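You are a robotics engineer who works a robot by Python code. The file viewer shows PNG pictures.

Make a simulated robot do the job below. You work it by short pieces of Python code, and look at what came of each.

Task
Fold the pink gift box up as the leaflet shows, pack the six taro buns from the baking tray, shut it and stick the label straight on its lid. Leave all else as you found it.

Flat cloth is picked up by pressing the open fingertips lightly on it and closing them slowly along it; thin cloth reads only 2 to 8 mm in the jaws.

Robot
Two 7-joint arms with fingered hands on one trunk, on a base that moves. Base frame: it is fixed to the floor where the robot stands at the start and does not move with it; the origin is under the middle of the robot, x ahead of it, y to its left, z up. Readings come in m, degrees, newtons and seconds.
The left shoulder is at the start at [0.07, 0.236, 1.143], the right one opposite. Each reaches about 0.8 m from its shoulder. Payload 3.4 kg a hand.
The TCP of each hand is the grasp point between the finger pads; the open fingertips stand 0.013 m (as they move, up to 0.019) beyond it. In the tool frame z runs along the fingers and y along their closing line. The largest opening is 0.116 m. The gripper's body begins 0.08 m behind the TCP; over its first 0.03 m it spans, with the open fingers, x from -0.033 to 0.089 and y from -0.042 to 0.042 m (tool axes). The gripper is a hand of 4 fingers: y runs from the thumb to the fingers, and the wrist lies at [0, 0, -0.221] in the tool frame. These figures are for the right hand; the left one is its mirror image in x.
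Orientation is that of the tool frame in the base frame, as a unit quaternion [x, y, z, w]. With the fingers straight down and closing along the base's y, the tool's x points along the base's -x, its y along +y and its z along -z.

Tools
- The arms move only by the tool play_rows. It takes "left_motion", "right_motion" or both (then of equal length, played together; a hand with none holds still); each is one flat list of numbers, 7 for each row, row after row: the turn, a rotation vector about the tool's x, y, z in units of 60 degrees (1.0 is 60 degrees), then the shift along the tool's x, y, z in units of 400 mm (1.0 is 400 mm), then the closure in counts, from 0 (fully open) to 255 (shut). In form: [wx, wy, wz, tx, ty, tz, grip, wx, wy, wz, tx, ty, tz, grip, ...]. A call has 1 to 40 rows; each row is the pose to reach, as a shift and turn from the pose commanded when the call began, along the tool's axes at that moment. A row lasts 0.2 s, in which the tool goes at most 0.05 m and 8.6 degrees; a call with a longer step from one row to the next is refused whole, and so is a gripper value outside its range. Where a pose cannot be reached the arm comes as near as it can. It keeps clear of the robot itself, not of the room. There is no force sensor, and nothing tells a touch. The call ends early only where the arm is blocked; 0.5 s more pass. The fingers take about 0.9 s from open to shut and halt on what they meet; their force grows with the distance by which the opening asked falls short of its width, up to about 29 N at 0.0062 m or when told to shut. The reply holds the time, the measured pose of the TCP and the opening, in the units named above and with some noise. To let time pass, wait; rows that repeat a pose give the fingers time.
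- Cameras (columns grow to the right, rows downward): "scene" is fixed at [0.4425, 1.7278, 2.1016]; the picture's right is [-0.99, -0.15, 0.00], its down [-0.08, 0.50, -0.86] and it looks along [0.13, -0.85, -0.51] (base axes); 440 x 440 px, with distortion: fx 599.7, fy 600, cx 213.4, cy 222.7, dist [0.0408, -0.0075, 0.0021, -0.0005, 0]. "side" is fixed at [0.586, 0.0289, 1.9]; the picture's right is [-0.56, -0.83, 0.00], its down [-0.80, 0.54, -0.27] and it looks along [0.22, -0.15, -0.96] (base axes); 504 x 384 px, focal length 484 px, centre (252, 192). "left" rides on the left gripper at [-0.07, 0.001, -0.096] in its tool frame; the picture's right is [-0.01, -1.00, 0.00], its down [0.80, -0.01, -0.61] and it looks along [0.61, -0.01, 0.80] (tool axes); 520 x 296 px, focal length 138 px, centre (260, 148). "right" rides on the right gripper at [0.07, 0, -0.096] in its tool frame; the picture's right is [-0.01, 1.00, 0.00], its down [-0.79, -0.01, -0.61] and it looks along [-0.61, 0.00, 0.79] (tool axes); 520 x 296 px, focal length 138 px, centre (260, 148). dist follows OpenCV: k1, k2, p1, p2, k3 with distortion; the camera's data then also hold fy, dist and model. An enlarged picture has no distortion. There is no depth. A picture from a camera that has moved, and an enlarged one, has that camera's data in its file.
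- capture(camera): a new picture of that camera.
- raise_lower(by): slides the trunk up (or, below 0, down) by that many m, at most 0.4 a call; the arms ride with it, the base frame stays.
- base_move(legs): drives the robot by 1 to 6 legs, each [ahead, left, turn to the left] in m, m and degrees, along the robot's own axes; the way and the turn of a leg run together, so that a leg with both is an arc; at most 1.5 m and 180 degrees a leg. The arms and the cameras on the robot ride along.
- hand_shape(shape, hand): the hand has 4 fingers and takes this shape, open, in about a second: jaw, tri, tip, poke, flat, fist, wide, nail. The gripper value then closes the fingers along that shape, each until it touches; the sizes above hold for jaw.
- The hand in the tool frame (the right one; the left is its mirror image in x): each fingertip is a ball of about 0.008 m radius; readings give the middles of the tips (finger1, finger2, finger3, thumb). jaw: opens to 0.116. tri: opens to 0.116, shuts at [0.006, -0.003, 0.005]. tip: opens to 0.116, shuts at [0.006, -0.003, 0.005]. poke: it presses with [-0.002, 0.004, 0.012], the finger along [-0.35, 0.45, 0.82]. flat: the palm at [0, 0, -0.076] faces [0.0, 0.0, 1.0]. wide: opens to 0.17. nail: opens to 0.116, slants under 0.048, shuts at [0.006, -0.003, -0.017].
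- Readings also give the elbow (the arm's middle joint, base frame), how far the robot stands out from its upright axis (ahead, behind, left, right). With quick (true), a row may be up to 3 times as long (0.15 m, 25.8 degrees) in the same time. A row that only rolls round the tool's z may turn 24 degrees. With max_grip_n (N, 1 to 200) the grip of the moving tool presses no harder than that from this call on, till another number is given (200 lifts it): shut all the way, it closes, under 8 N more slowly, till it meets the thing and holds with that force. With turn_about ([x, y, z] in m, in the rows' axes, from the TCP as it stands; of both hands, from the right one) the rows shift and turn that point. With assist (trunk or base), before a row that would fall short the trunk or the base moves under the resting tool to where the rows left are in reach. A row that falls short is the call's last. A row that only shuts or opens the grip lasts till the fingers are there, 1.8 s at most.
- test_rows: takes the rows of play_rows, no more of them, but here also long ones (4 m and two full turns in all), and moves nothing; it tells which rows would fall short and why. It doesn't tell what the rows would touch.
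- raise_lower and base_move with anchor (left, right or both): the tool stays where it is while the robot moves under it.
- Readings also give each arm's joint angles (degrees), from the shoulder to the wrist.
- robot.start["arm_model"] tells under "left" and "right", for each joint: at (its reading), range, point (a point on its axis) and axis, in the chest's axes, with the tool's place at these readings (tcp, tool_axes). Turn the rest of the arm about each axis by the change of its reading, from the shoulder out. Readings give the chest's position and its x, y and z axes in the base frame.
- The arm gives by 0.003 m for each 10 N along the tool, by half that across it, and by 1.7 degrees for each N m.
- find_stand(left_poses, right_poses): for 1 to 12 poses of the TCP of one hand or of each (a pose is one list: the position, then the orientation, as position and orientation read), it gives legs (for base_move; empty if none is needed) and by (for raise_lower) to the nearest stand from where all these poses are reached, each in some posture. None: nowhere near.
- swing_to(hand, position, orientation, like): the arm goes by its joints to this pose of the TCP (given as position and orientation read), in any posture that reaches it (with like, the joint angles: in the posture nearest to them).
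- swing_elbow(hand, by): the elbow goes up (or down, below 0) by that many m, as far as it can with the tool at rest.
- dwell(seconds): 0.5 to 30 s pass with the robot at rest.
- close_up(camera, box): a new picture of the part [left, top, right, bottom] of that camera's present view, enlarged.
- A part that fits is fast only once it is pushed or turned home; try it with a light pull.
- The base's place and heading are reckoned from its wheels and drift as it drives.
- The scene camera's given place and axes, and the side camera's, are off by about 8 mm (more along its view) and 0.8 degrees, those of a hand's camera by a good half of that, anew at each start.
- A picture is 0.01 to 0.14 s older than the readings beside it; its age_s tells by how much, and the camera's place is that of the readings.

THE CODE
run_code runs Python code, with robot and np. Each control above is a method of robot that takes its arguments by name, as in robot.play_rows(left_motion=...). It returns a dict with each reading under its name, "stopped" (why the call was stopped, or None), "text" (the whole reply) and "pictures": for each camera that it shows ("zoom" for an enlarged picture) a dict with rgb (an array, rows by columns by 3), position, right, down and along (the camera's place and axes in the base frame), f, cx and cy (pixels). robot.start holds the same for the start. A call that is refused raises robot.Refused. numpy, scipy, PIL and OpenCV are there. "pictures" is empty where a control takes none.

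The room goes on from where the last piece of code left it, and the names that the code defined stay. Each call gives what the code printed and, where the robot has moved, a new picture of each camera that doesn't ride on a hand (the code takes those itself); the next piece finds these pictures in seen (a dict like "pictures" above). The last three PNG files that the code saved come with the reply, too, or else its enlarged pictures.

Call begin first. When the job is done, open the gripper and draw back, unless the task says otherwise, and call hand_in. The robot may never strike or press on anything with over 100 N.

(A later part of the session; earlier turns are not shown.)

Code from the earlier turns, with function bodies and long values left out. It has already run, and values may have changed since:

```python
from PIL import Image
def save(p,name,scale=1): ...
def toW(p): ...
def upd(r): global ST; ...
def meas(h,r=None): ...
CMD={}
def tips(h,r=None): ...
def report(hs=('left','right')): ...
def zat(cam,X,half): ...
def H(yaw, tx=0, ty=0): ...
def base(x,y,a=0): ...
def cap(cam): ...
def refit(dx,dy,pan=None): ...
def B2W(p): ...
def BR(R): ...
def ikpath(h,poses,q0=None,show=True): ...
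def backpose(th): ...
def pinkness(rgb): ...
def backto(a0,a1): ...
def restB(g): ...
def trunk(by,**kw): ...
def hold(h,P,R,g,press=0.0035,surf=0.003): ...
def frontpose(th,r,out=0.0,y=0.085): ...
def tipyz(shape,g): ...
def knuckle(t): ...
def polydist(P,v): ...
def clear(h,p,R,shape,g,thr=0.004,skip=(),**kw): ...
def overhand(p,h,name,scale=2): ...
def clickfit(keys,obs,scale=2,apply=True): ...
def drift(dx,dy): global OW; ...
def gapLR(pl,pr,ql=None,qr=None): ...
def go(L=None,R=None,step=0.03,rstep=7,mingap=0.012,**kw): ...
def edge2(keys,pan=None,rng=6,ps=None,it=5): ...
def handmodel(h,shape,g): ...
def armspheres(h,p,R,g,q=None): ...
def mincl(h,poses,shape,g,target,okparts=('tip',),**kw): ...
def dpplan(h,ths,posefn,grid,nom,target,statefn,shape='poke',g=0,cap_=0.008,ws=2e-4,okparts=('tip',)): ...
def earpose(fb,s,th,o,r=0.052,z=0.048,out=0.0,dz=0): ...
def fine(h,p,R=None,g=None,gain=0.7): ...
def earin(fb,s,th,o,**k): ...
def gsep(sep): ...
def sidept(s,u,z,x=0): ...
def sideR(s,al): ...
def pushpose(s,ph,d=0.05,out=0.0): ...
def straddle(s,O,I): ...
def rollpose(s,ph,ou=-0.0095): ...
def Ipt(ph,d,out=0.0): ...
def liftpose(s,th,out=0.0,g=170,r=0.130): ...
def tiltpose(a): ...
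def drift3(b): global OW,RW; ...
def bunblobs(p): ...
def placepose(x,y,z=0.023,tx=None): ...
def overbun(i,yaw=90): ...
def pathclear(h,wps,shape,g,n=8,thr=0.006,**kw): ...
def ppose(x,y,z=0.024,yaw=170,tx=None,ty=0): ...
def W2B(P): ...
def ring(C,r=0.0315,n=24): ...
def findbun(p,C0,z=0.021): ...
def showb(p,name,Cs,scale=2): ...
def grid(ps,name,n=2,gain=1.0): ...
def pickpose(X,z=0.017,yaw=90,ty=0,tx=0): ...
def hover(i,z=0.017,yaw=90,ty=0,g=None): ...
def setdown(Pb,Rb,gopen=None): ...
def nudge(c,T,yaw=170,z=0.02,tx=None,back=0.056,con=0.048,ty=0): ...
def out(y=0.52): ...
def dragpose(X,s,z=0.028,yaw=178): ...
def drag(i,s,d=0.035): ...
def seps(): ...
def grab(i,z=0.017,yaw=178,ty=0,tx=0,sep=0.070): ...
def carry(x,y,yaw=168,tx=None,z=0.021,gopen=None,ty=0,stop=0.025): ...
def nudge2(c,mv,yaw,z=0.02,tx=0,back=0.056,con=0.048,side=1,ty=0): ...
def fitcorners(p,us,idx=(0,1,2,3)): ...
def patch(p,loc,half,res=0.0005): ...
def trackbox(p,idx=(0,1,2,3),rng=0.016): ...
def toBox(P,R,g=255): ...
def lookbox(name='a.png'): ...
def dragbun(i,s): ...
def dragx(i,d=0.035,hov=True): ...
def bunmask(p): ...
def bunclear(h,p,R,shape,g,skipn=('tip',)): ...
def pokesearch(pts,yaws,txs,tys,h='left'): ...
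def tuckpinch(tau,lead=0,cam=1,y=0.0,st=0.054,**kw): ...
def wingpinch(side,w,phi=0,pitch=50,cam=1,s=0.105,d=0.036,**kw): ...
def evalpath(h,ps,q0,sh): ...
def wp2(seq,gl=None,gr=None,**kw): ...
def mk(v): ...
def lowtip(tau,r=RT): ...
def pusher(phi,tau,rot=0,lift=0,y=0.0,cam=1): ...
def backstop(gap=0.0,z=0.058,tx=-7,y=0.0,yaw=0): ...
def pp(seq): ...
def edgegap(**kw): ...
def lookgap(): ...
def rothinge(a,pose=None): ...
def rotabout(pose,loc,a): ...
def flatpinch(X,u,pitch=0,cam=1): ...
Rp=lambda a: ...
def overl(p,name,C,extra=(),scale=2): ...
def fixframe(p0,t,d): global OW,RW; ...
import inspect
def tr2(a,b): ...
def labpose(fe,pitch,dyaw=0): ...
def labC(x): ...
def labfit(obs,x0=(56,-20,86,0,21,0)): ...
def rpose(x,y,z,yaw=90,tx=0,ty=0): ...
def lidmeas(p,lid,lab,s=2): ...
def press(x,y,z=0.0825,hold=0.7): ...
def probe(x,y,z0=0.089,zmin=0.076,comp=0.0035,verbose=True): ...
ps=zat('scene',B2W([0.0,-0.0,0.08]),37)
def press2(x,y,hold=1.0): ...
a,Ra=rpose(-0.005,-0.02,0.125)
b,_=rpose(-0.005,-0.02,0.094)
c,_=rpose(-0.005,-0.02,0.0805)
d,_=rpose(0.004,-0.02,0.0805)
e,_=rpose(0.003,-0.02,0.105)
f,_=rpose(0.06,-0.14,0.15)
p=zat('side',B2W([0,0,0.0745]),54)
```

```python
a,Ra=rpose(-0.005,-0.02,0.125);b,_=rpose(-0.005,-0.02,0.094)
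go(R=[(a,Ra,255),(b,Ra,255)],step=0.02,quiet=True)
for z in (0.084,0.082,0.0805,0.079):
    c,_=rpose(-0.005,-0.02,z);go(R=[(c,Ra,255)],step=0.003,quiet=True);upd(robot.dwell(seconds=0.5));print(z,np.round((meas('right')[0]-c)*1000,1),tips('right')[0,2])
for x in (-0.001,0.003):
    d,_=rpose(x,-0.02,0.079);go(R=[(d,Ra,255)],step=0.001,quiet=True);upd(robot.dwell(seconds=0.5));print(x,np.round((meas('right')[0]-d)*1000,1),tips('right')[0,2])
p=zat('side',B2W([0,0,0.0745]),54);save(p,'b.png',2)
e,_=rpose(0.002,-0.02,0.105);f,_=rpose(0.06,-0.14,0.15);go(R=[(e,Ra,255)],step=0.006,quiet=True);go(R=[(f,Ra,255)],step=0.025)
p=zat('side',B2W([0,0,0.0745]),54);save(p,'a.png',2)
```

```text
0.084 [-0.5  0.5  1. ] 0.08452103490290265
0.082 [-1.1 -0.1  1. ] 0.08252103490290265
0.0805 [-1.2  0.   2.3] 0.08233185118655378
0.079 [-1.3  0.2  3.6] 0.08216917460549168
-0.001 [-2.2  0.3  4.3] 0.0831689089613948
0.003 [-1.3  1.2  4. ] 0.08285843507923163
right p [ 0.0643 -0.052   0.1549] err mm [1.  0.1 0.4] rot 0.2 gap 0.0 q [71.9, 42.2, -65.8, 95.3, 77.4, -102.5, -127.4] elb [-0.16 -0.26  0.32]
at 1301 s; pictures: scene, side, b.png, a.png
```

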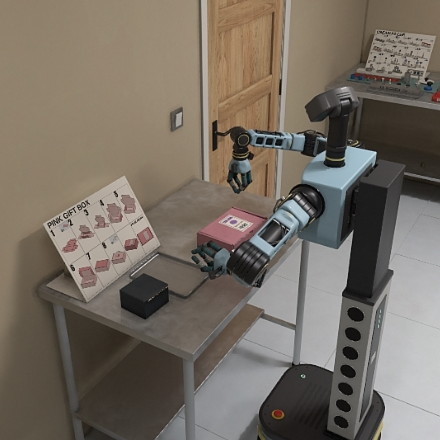

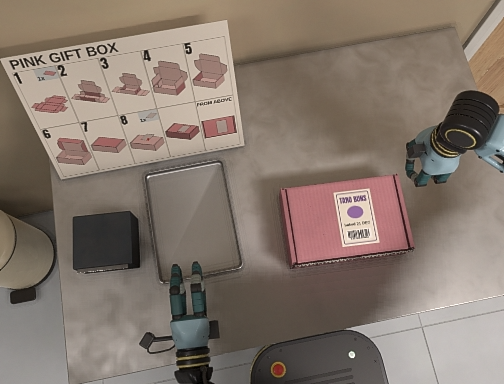

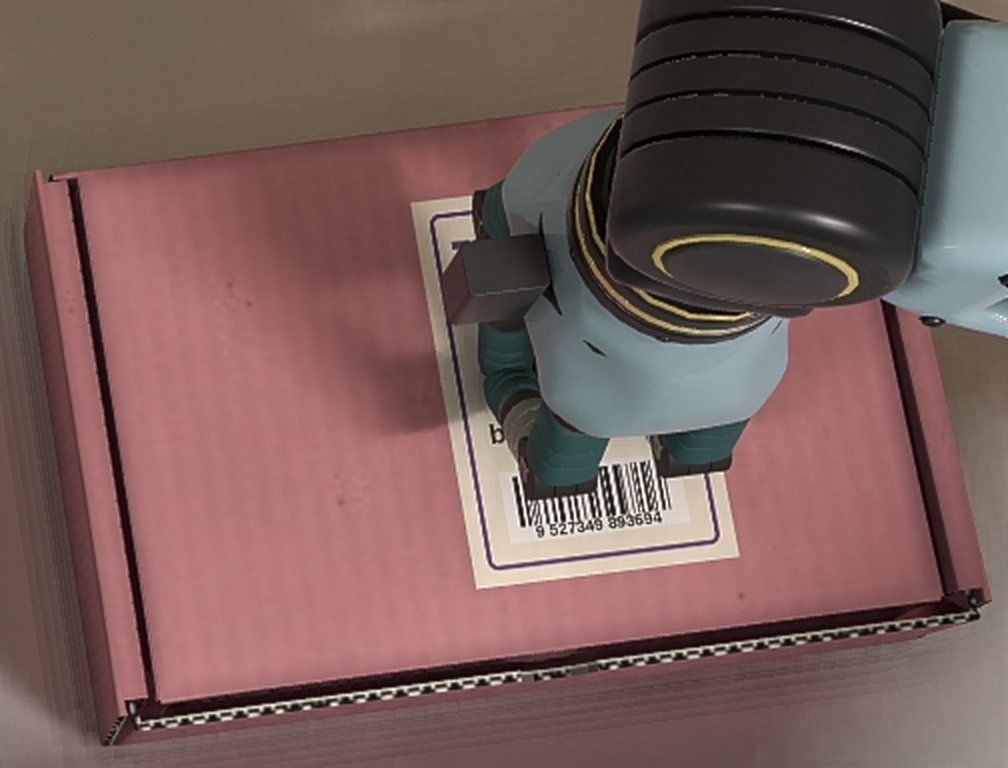

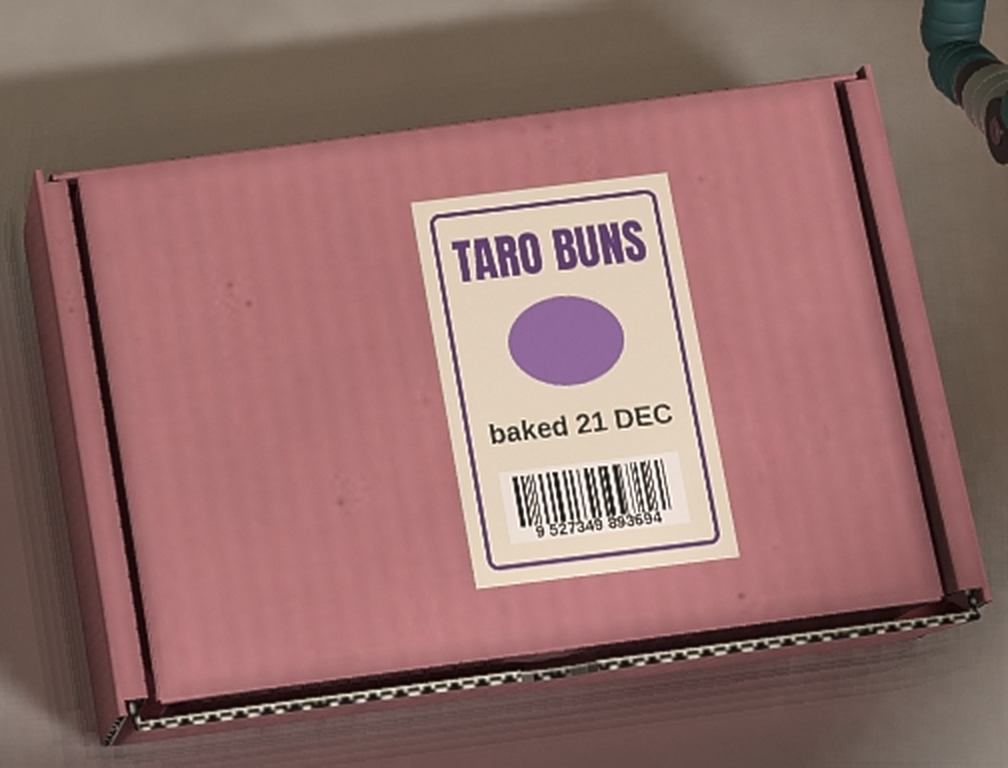

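```python
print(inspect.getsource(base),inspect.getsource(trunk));print('start of base in W',toW([0,0,0]))
pr,Rr=CMD['right'];pl_,Rl=CMD['left']
go(R=[(np.array([0.0,-0.15,0.19]),H(70),255)],step=0.025,quiet=True)
trunk(0.12)
go(L=[(CMD['left'][0],CMD['left'][1],0)],R=[(CMD['right'][0],CMD['right'][1],0)])
upd(robot.dwell(seconds=1.0));report()
s0=robot.start['pictures']
Image.fromarray(np.hstack([s0['scene']['rgb'],cap('scene')['rgb']])).save('a.png')
Image.fromarray(np.hstack([s0['side']['rgb'],cap('side')['rgb']])).save('b.png')
```

```text
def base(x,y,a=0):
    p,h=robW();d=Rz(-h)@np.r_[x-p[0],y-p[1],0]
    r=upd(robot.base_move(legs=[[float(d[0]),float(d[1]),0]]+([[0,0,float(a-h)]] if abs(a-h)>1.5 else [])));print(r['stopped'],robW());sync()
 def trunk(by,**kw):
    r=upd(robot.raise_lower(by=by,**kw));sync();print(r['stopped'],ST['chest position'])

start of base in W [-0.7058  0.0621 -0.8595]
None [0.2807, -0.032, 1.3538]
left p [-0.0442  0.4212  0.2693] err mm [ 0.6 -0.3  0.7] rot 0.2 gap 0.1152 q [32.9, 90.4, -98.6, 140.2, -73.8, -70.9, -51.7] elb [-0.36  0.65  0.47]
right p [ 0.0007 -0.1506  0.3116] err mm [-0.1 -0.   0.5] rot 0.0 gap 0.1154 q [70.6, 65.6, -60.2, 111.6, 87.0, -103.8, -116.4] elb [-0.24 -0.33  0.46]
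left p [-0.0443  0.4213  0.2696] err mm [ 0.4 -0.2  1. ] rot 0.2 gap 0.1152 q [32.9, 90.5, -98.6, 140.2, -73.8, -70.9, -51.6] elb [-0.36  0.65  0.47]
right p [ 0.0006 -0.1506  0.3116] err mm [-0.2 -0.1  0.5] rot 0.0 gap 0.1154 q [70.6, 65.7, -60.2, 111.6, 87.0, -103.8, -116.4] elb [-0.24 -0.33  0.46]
at 1308 s; pictures: scene, side, a.png, b.png
```

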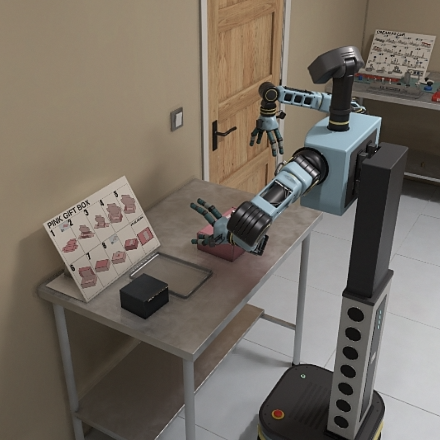

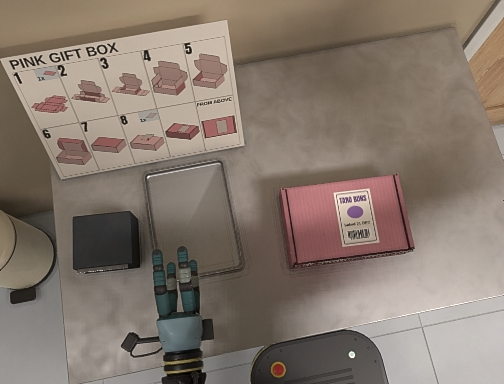

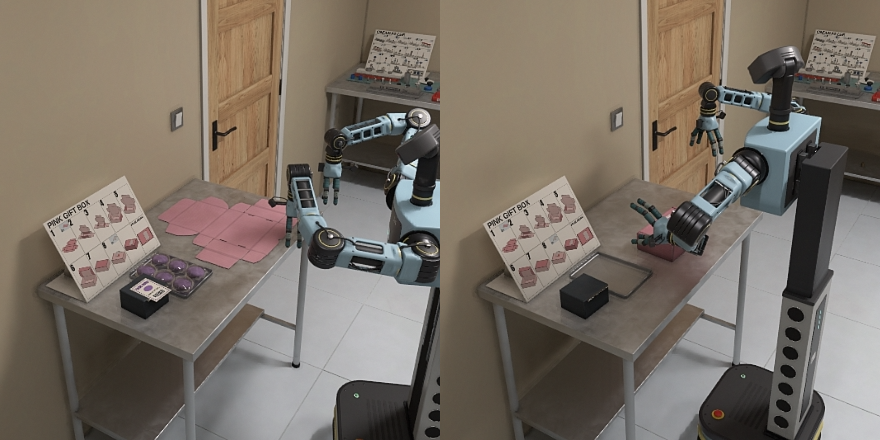

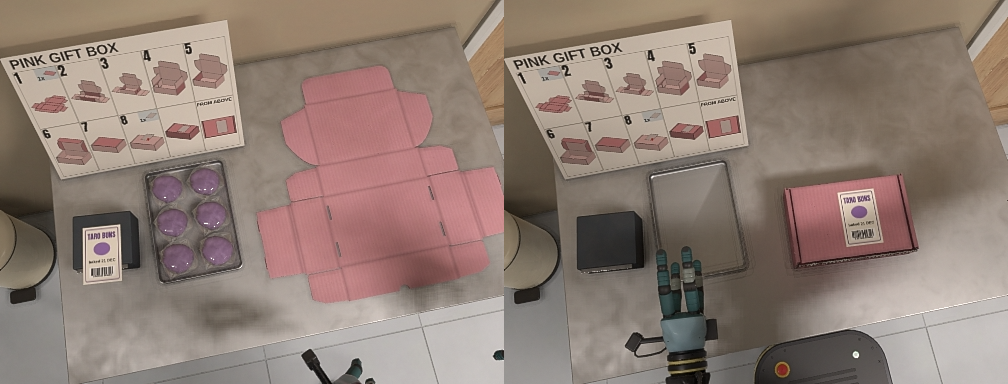

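```python
base(-0.68,0.09)
upd(robot.dwell(seconds=8))
p=zat('side',B2W([0,0,0.0745]),56);save(p,'a.png',2)
ps=zat('scene',B2W([0.0,0.0,0.04]),42);save(ps,'b.png',2)
pl=cap('left');pr=cap('right');Image.fromarray(np.vstack([pl['rgb'],pr['rgb']])).resize((1040,1184),Image.LANCZOS).save('c.png')
report()
```

```text
None (array([-0.6772,  0.0903]), np.float64(0.2836049676408443))
left p [-0.282   0.3714  0.2697] err mm [-0.9  0.9  0.6] rot 0.0 gap 0.1152 q [32.9, 90.6, -98.6, 140.1, -73.8, -70.8, -51.5] elb [-0.6   0.6   0.47]
right p [-0.2353 -0.2021  0.3122] err mm [-2.1 -0.4 -0.4] rot 0.2 gap 0.1154 q [70.6, 65.7, -60.2, 111.7, 87.0, -103.8, -116.4] elb [-0.47 -0.39  0.46]
at 1318 s; pictures: scene, side, a.png, b.png, c.png
```

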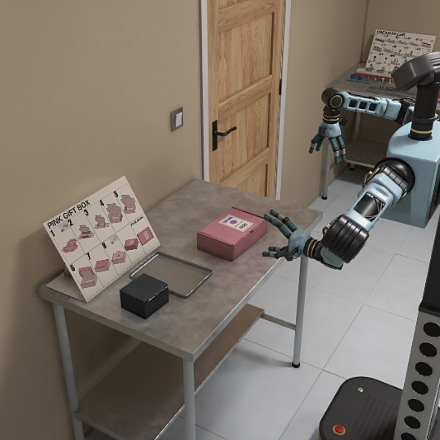

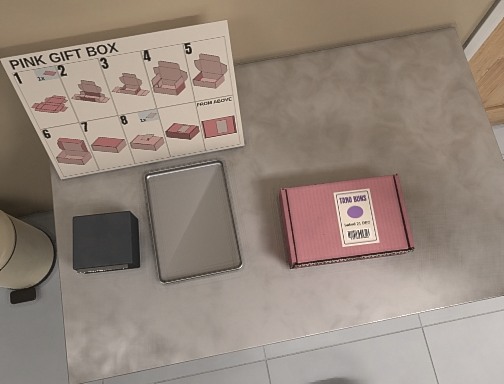

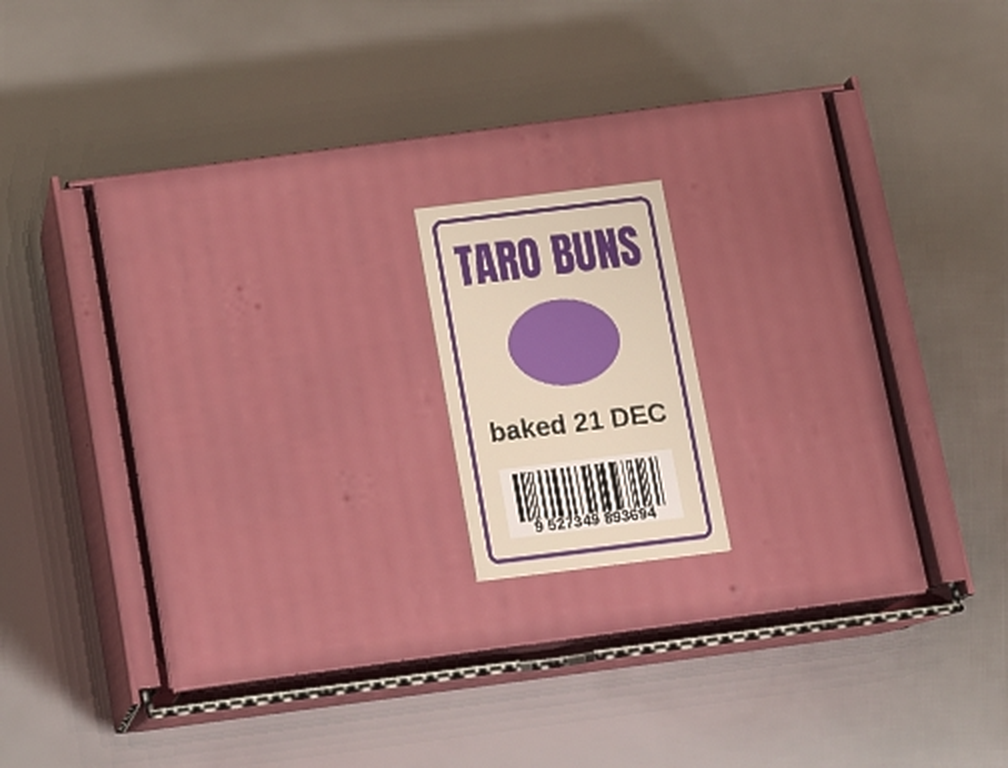

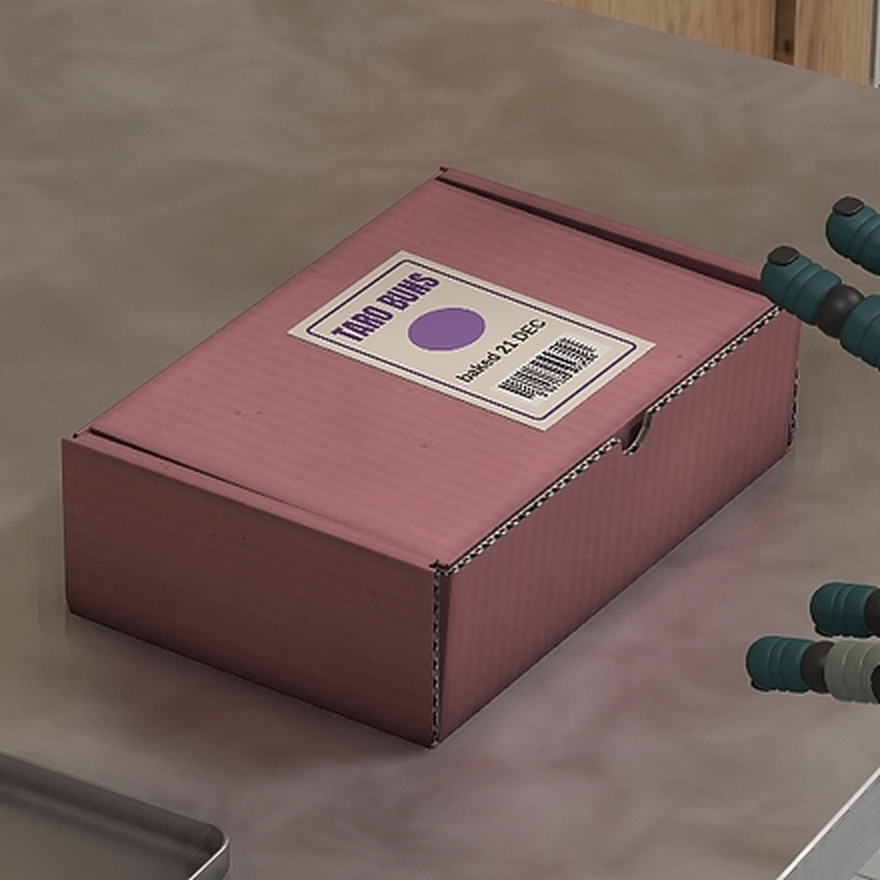

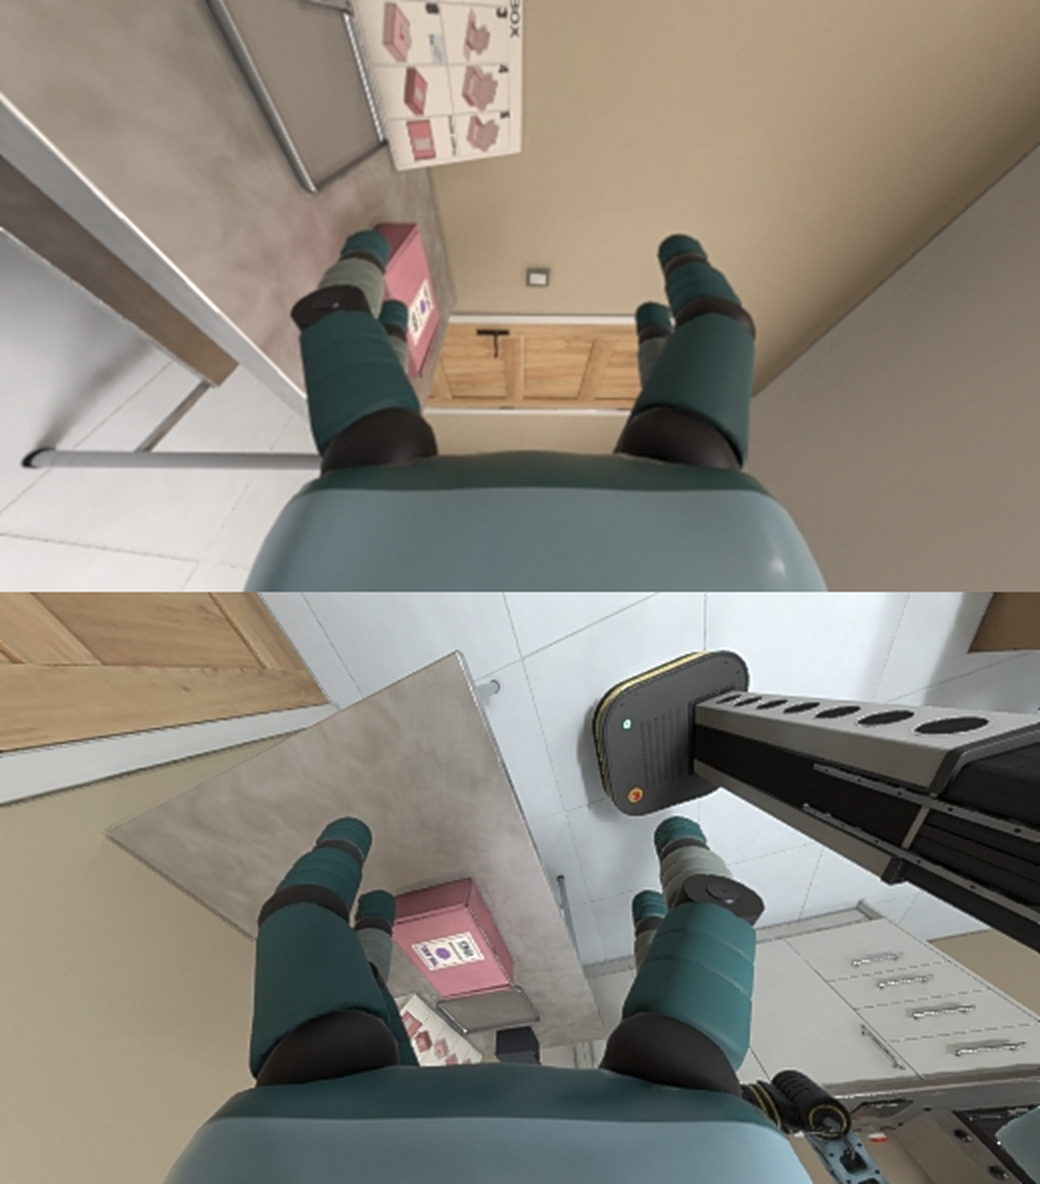

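Request:
hand_in()

```text
Handed in.
```

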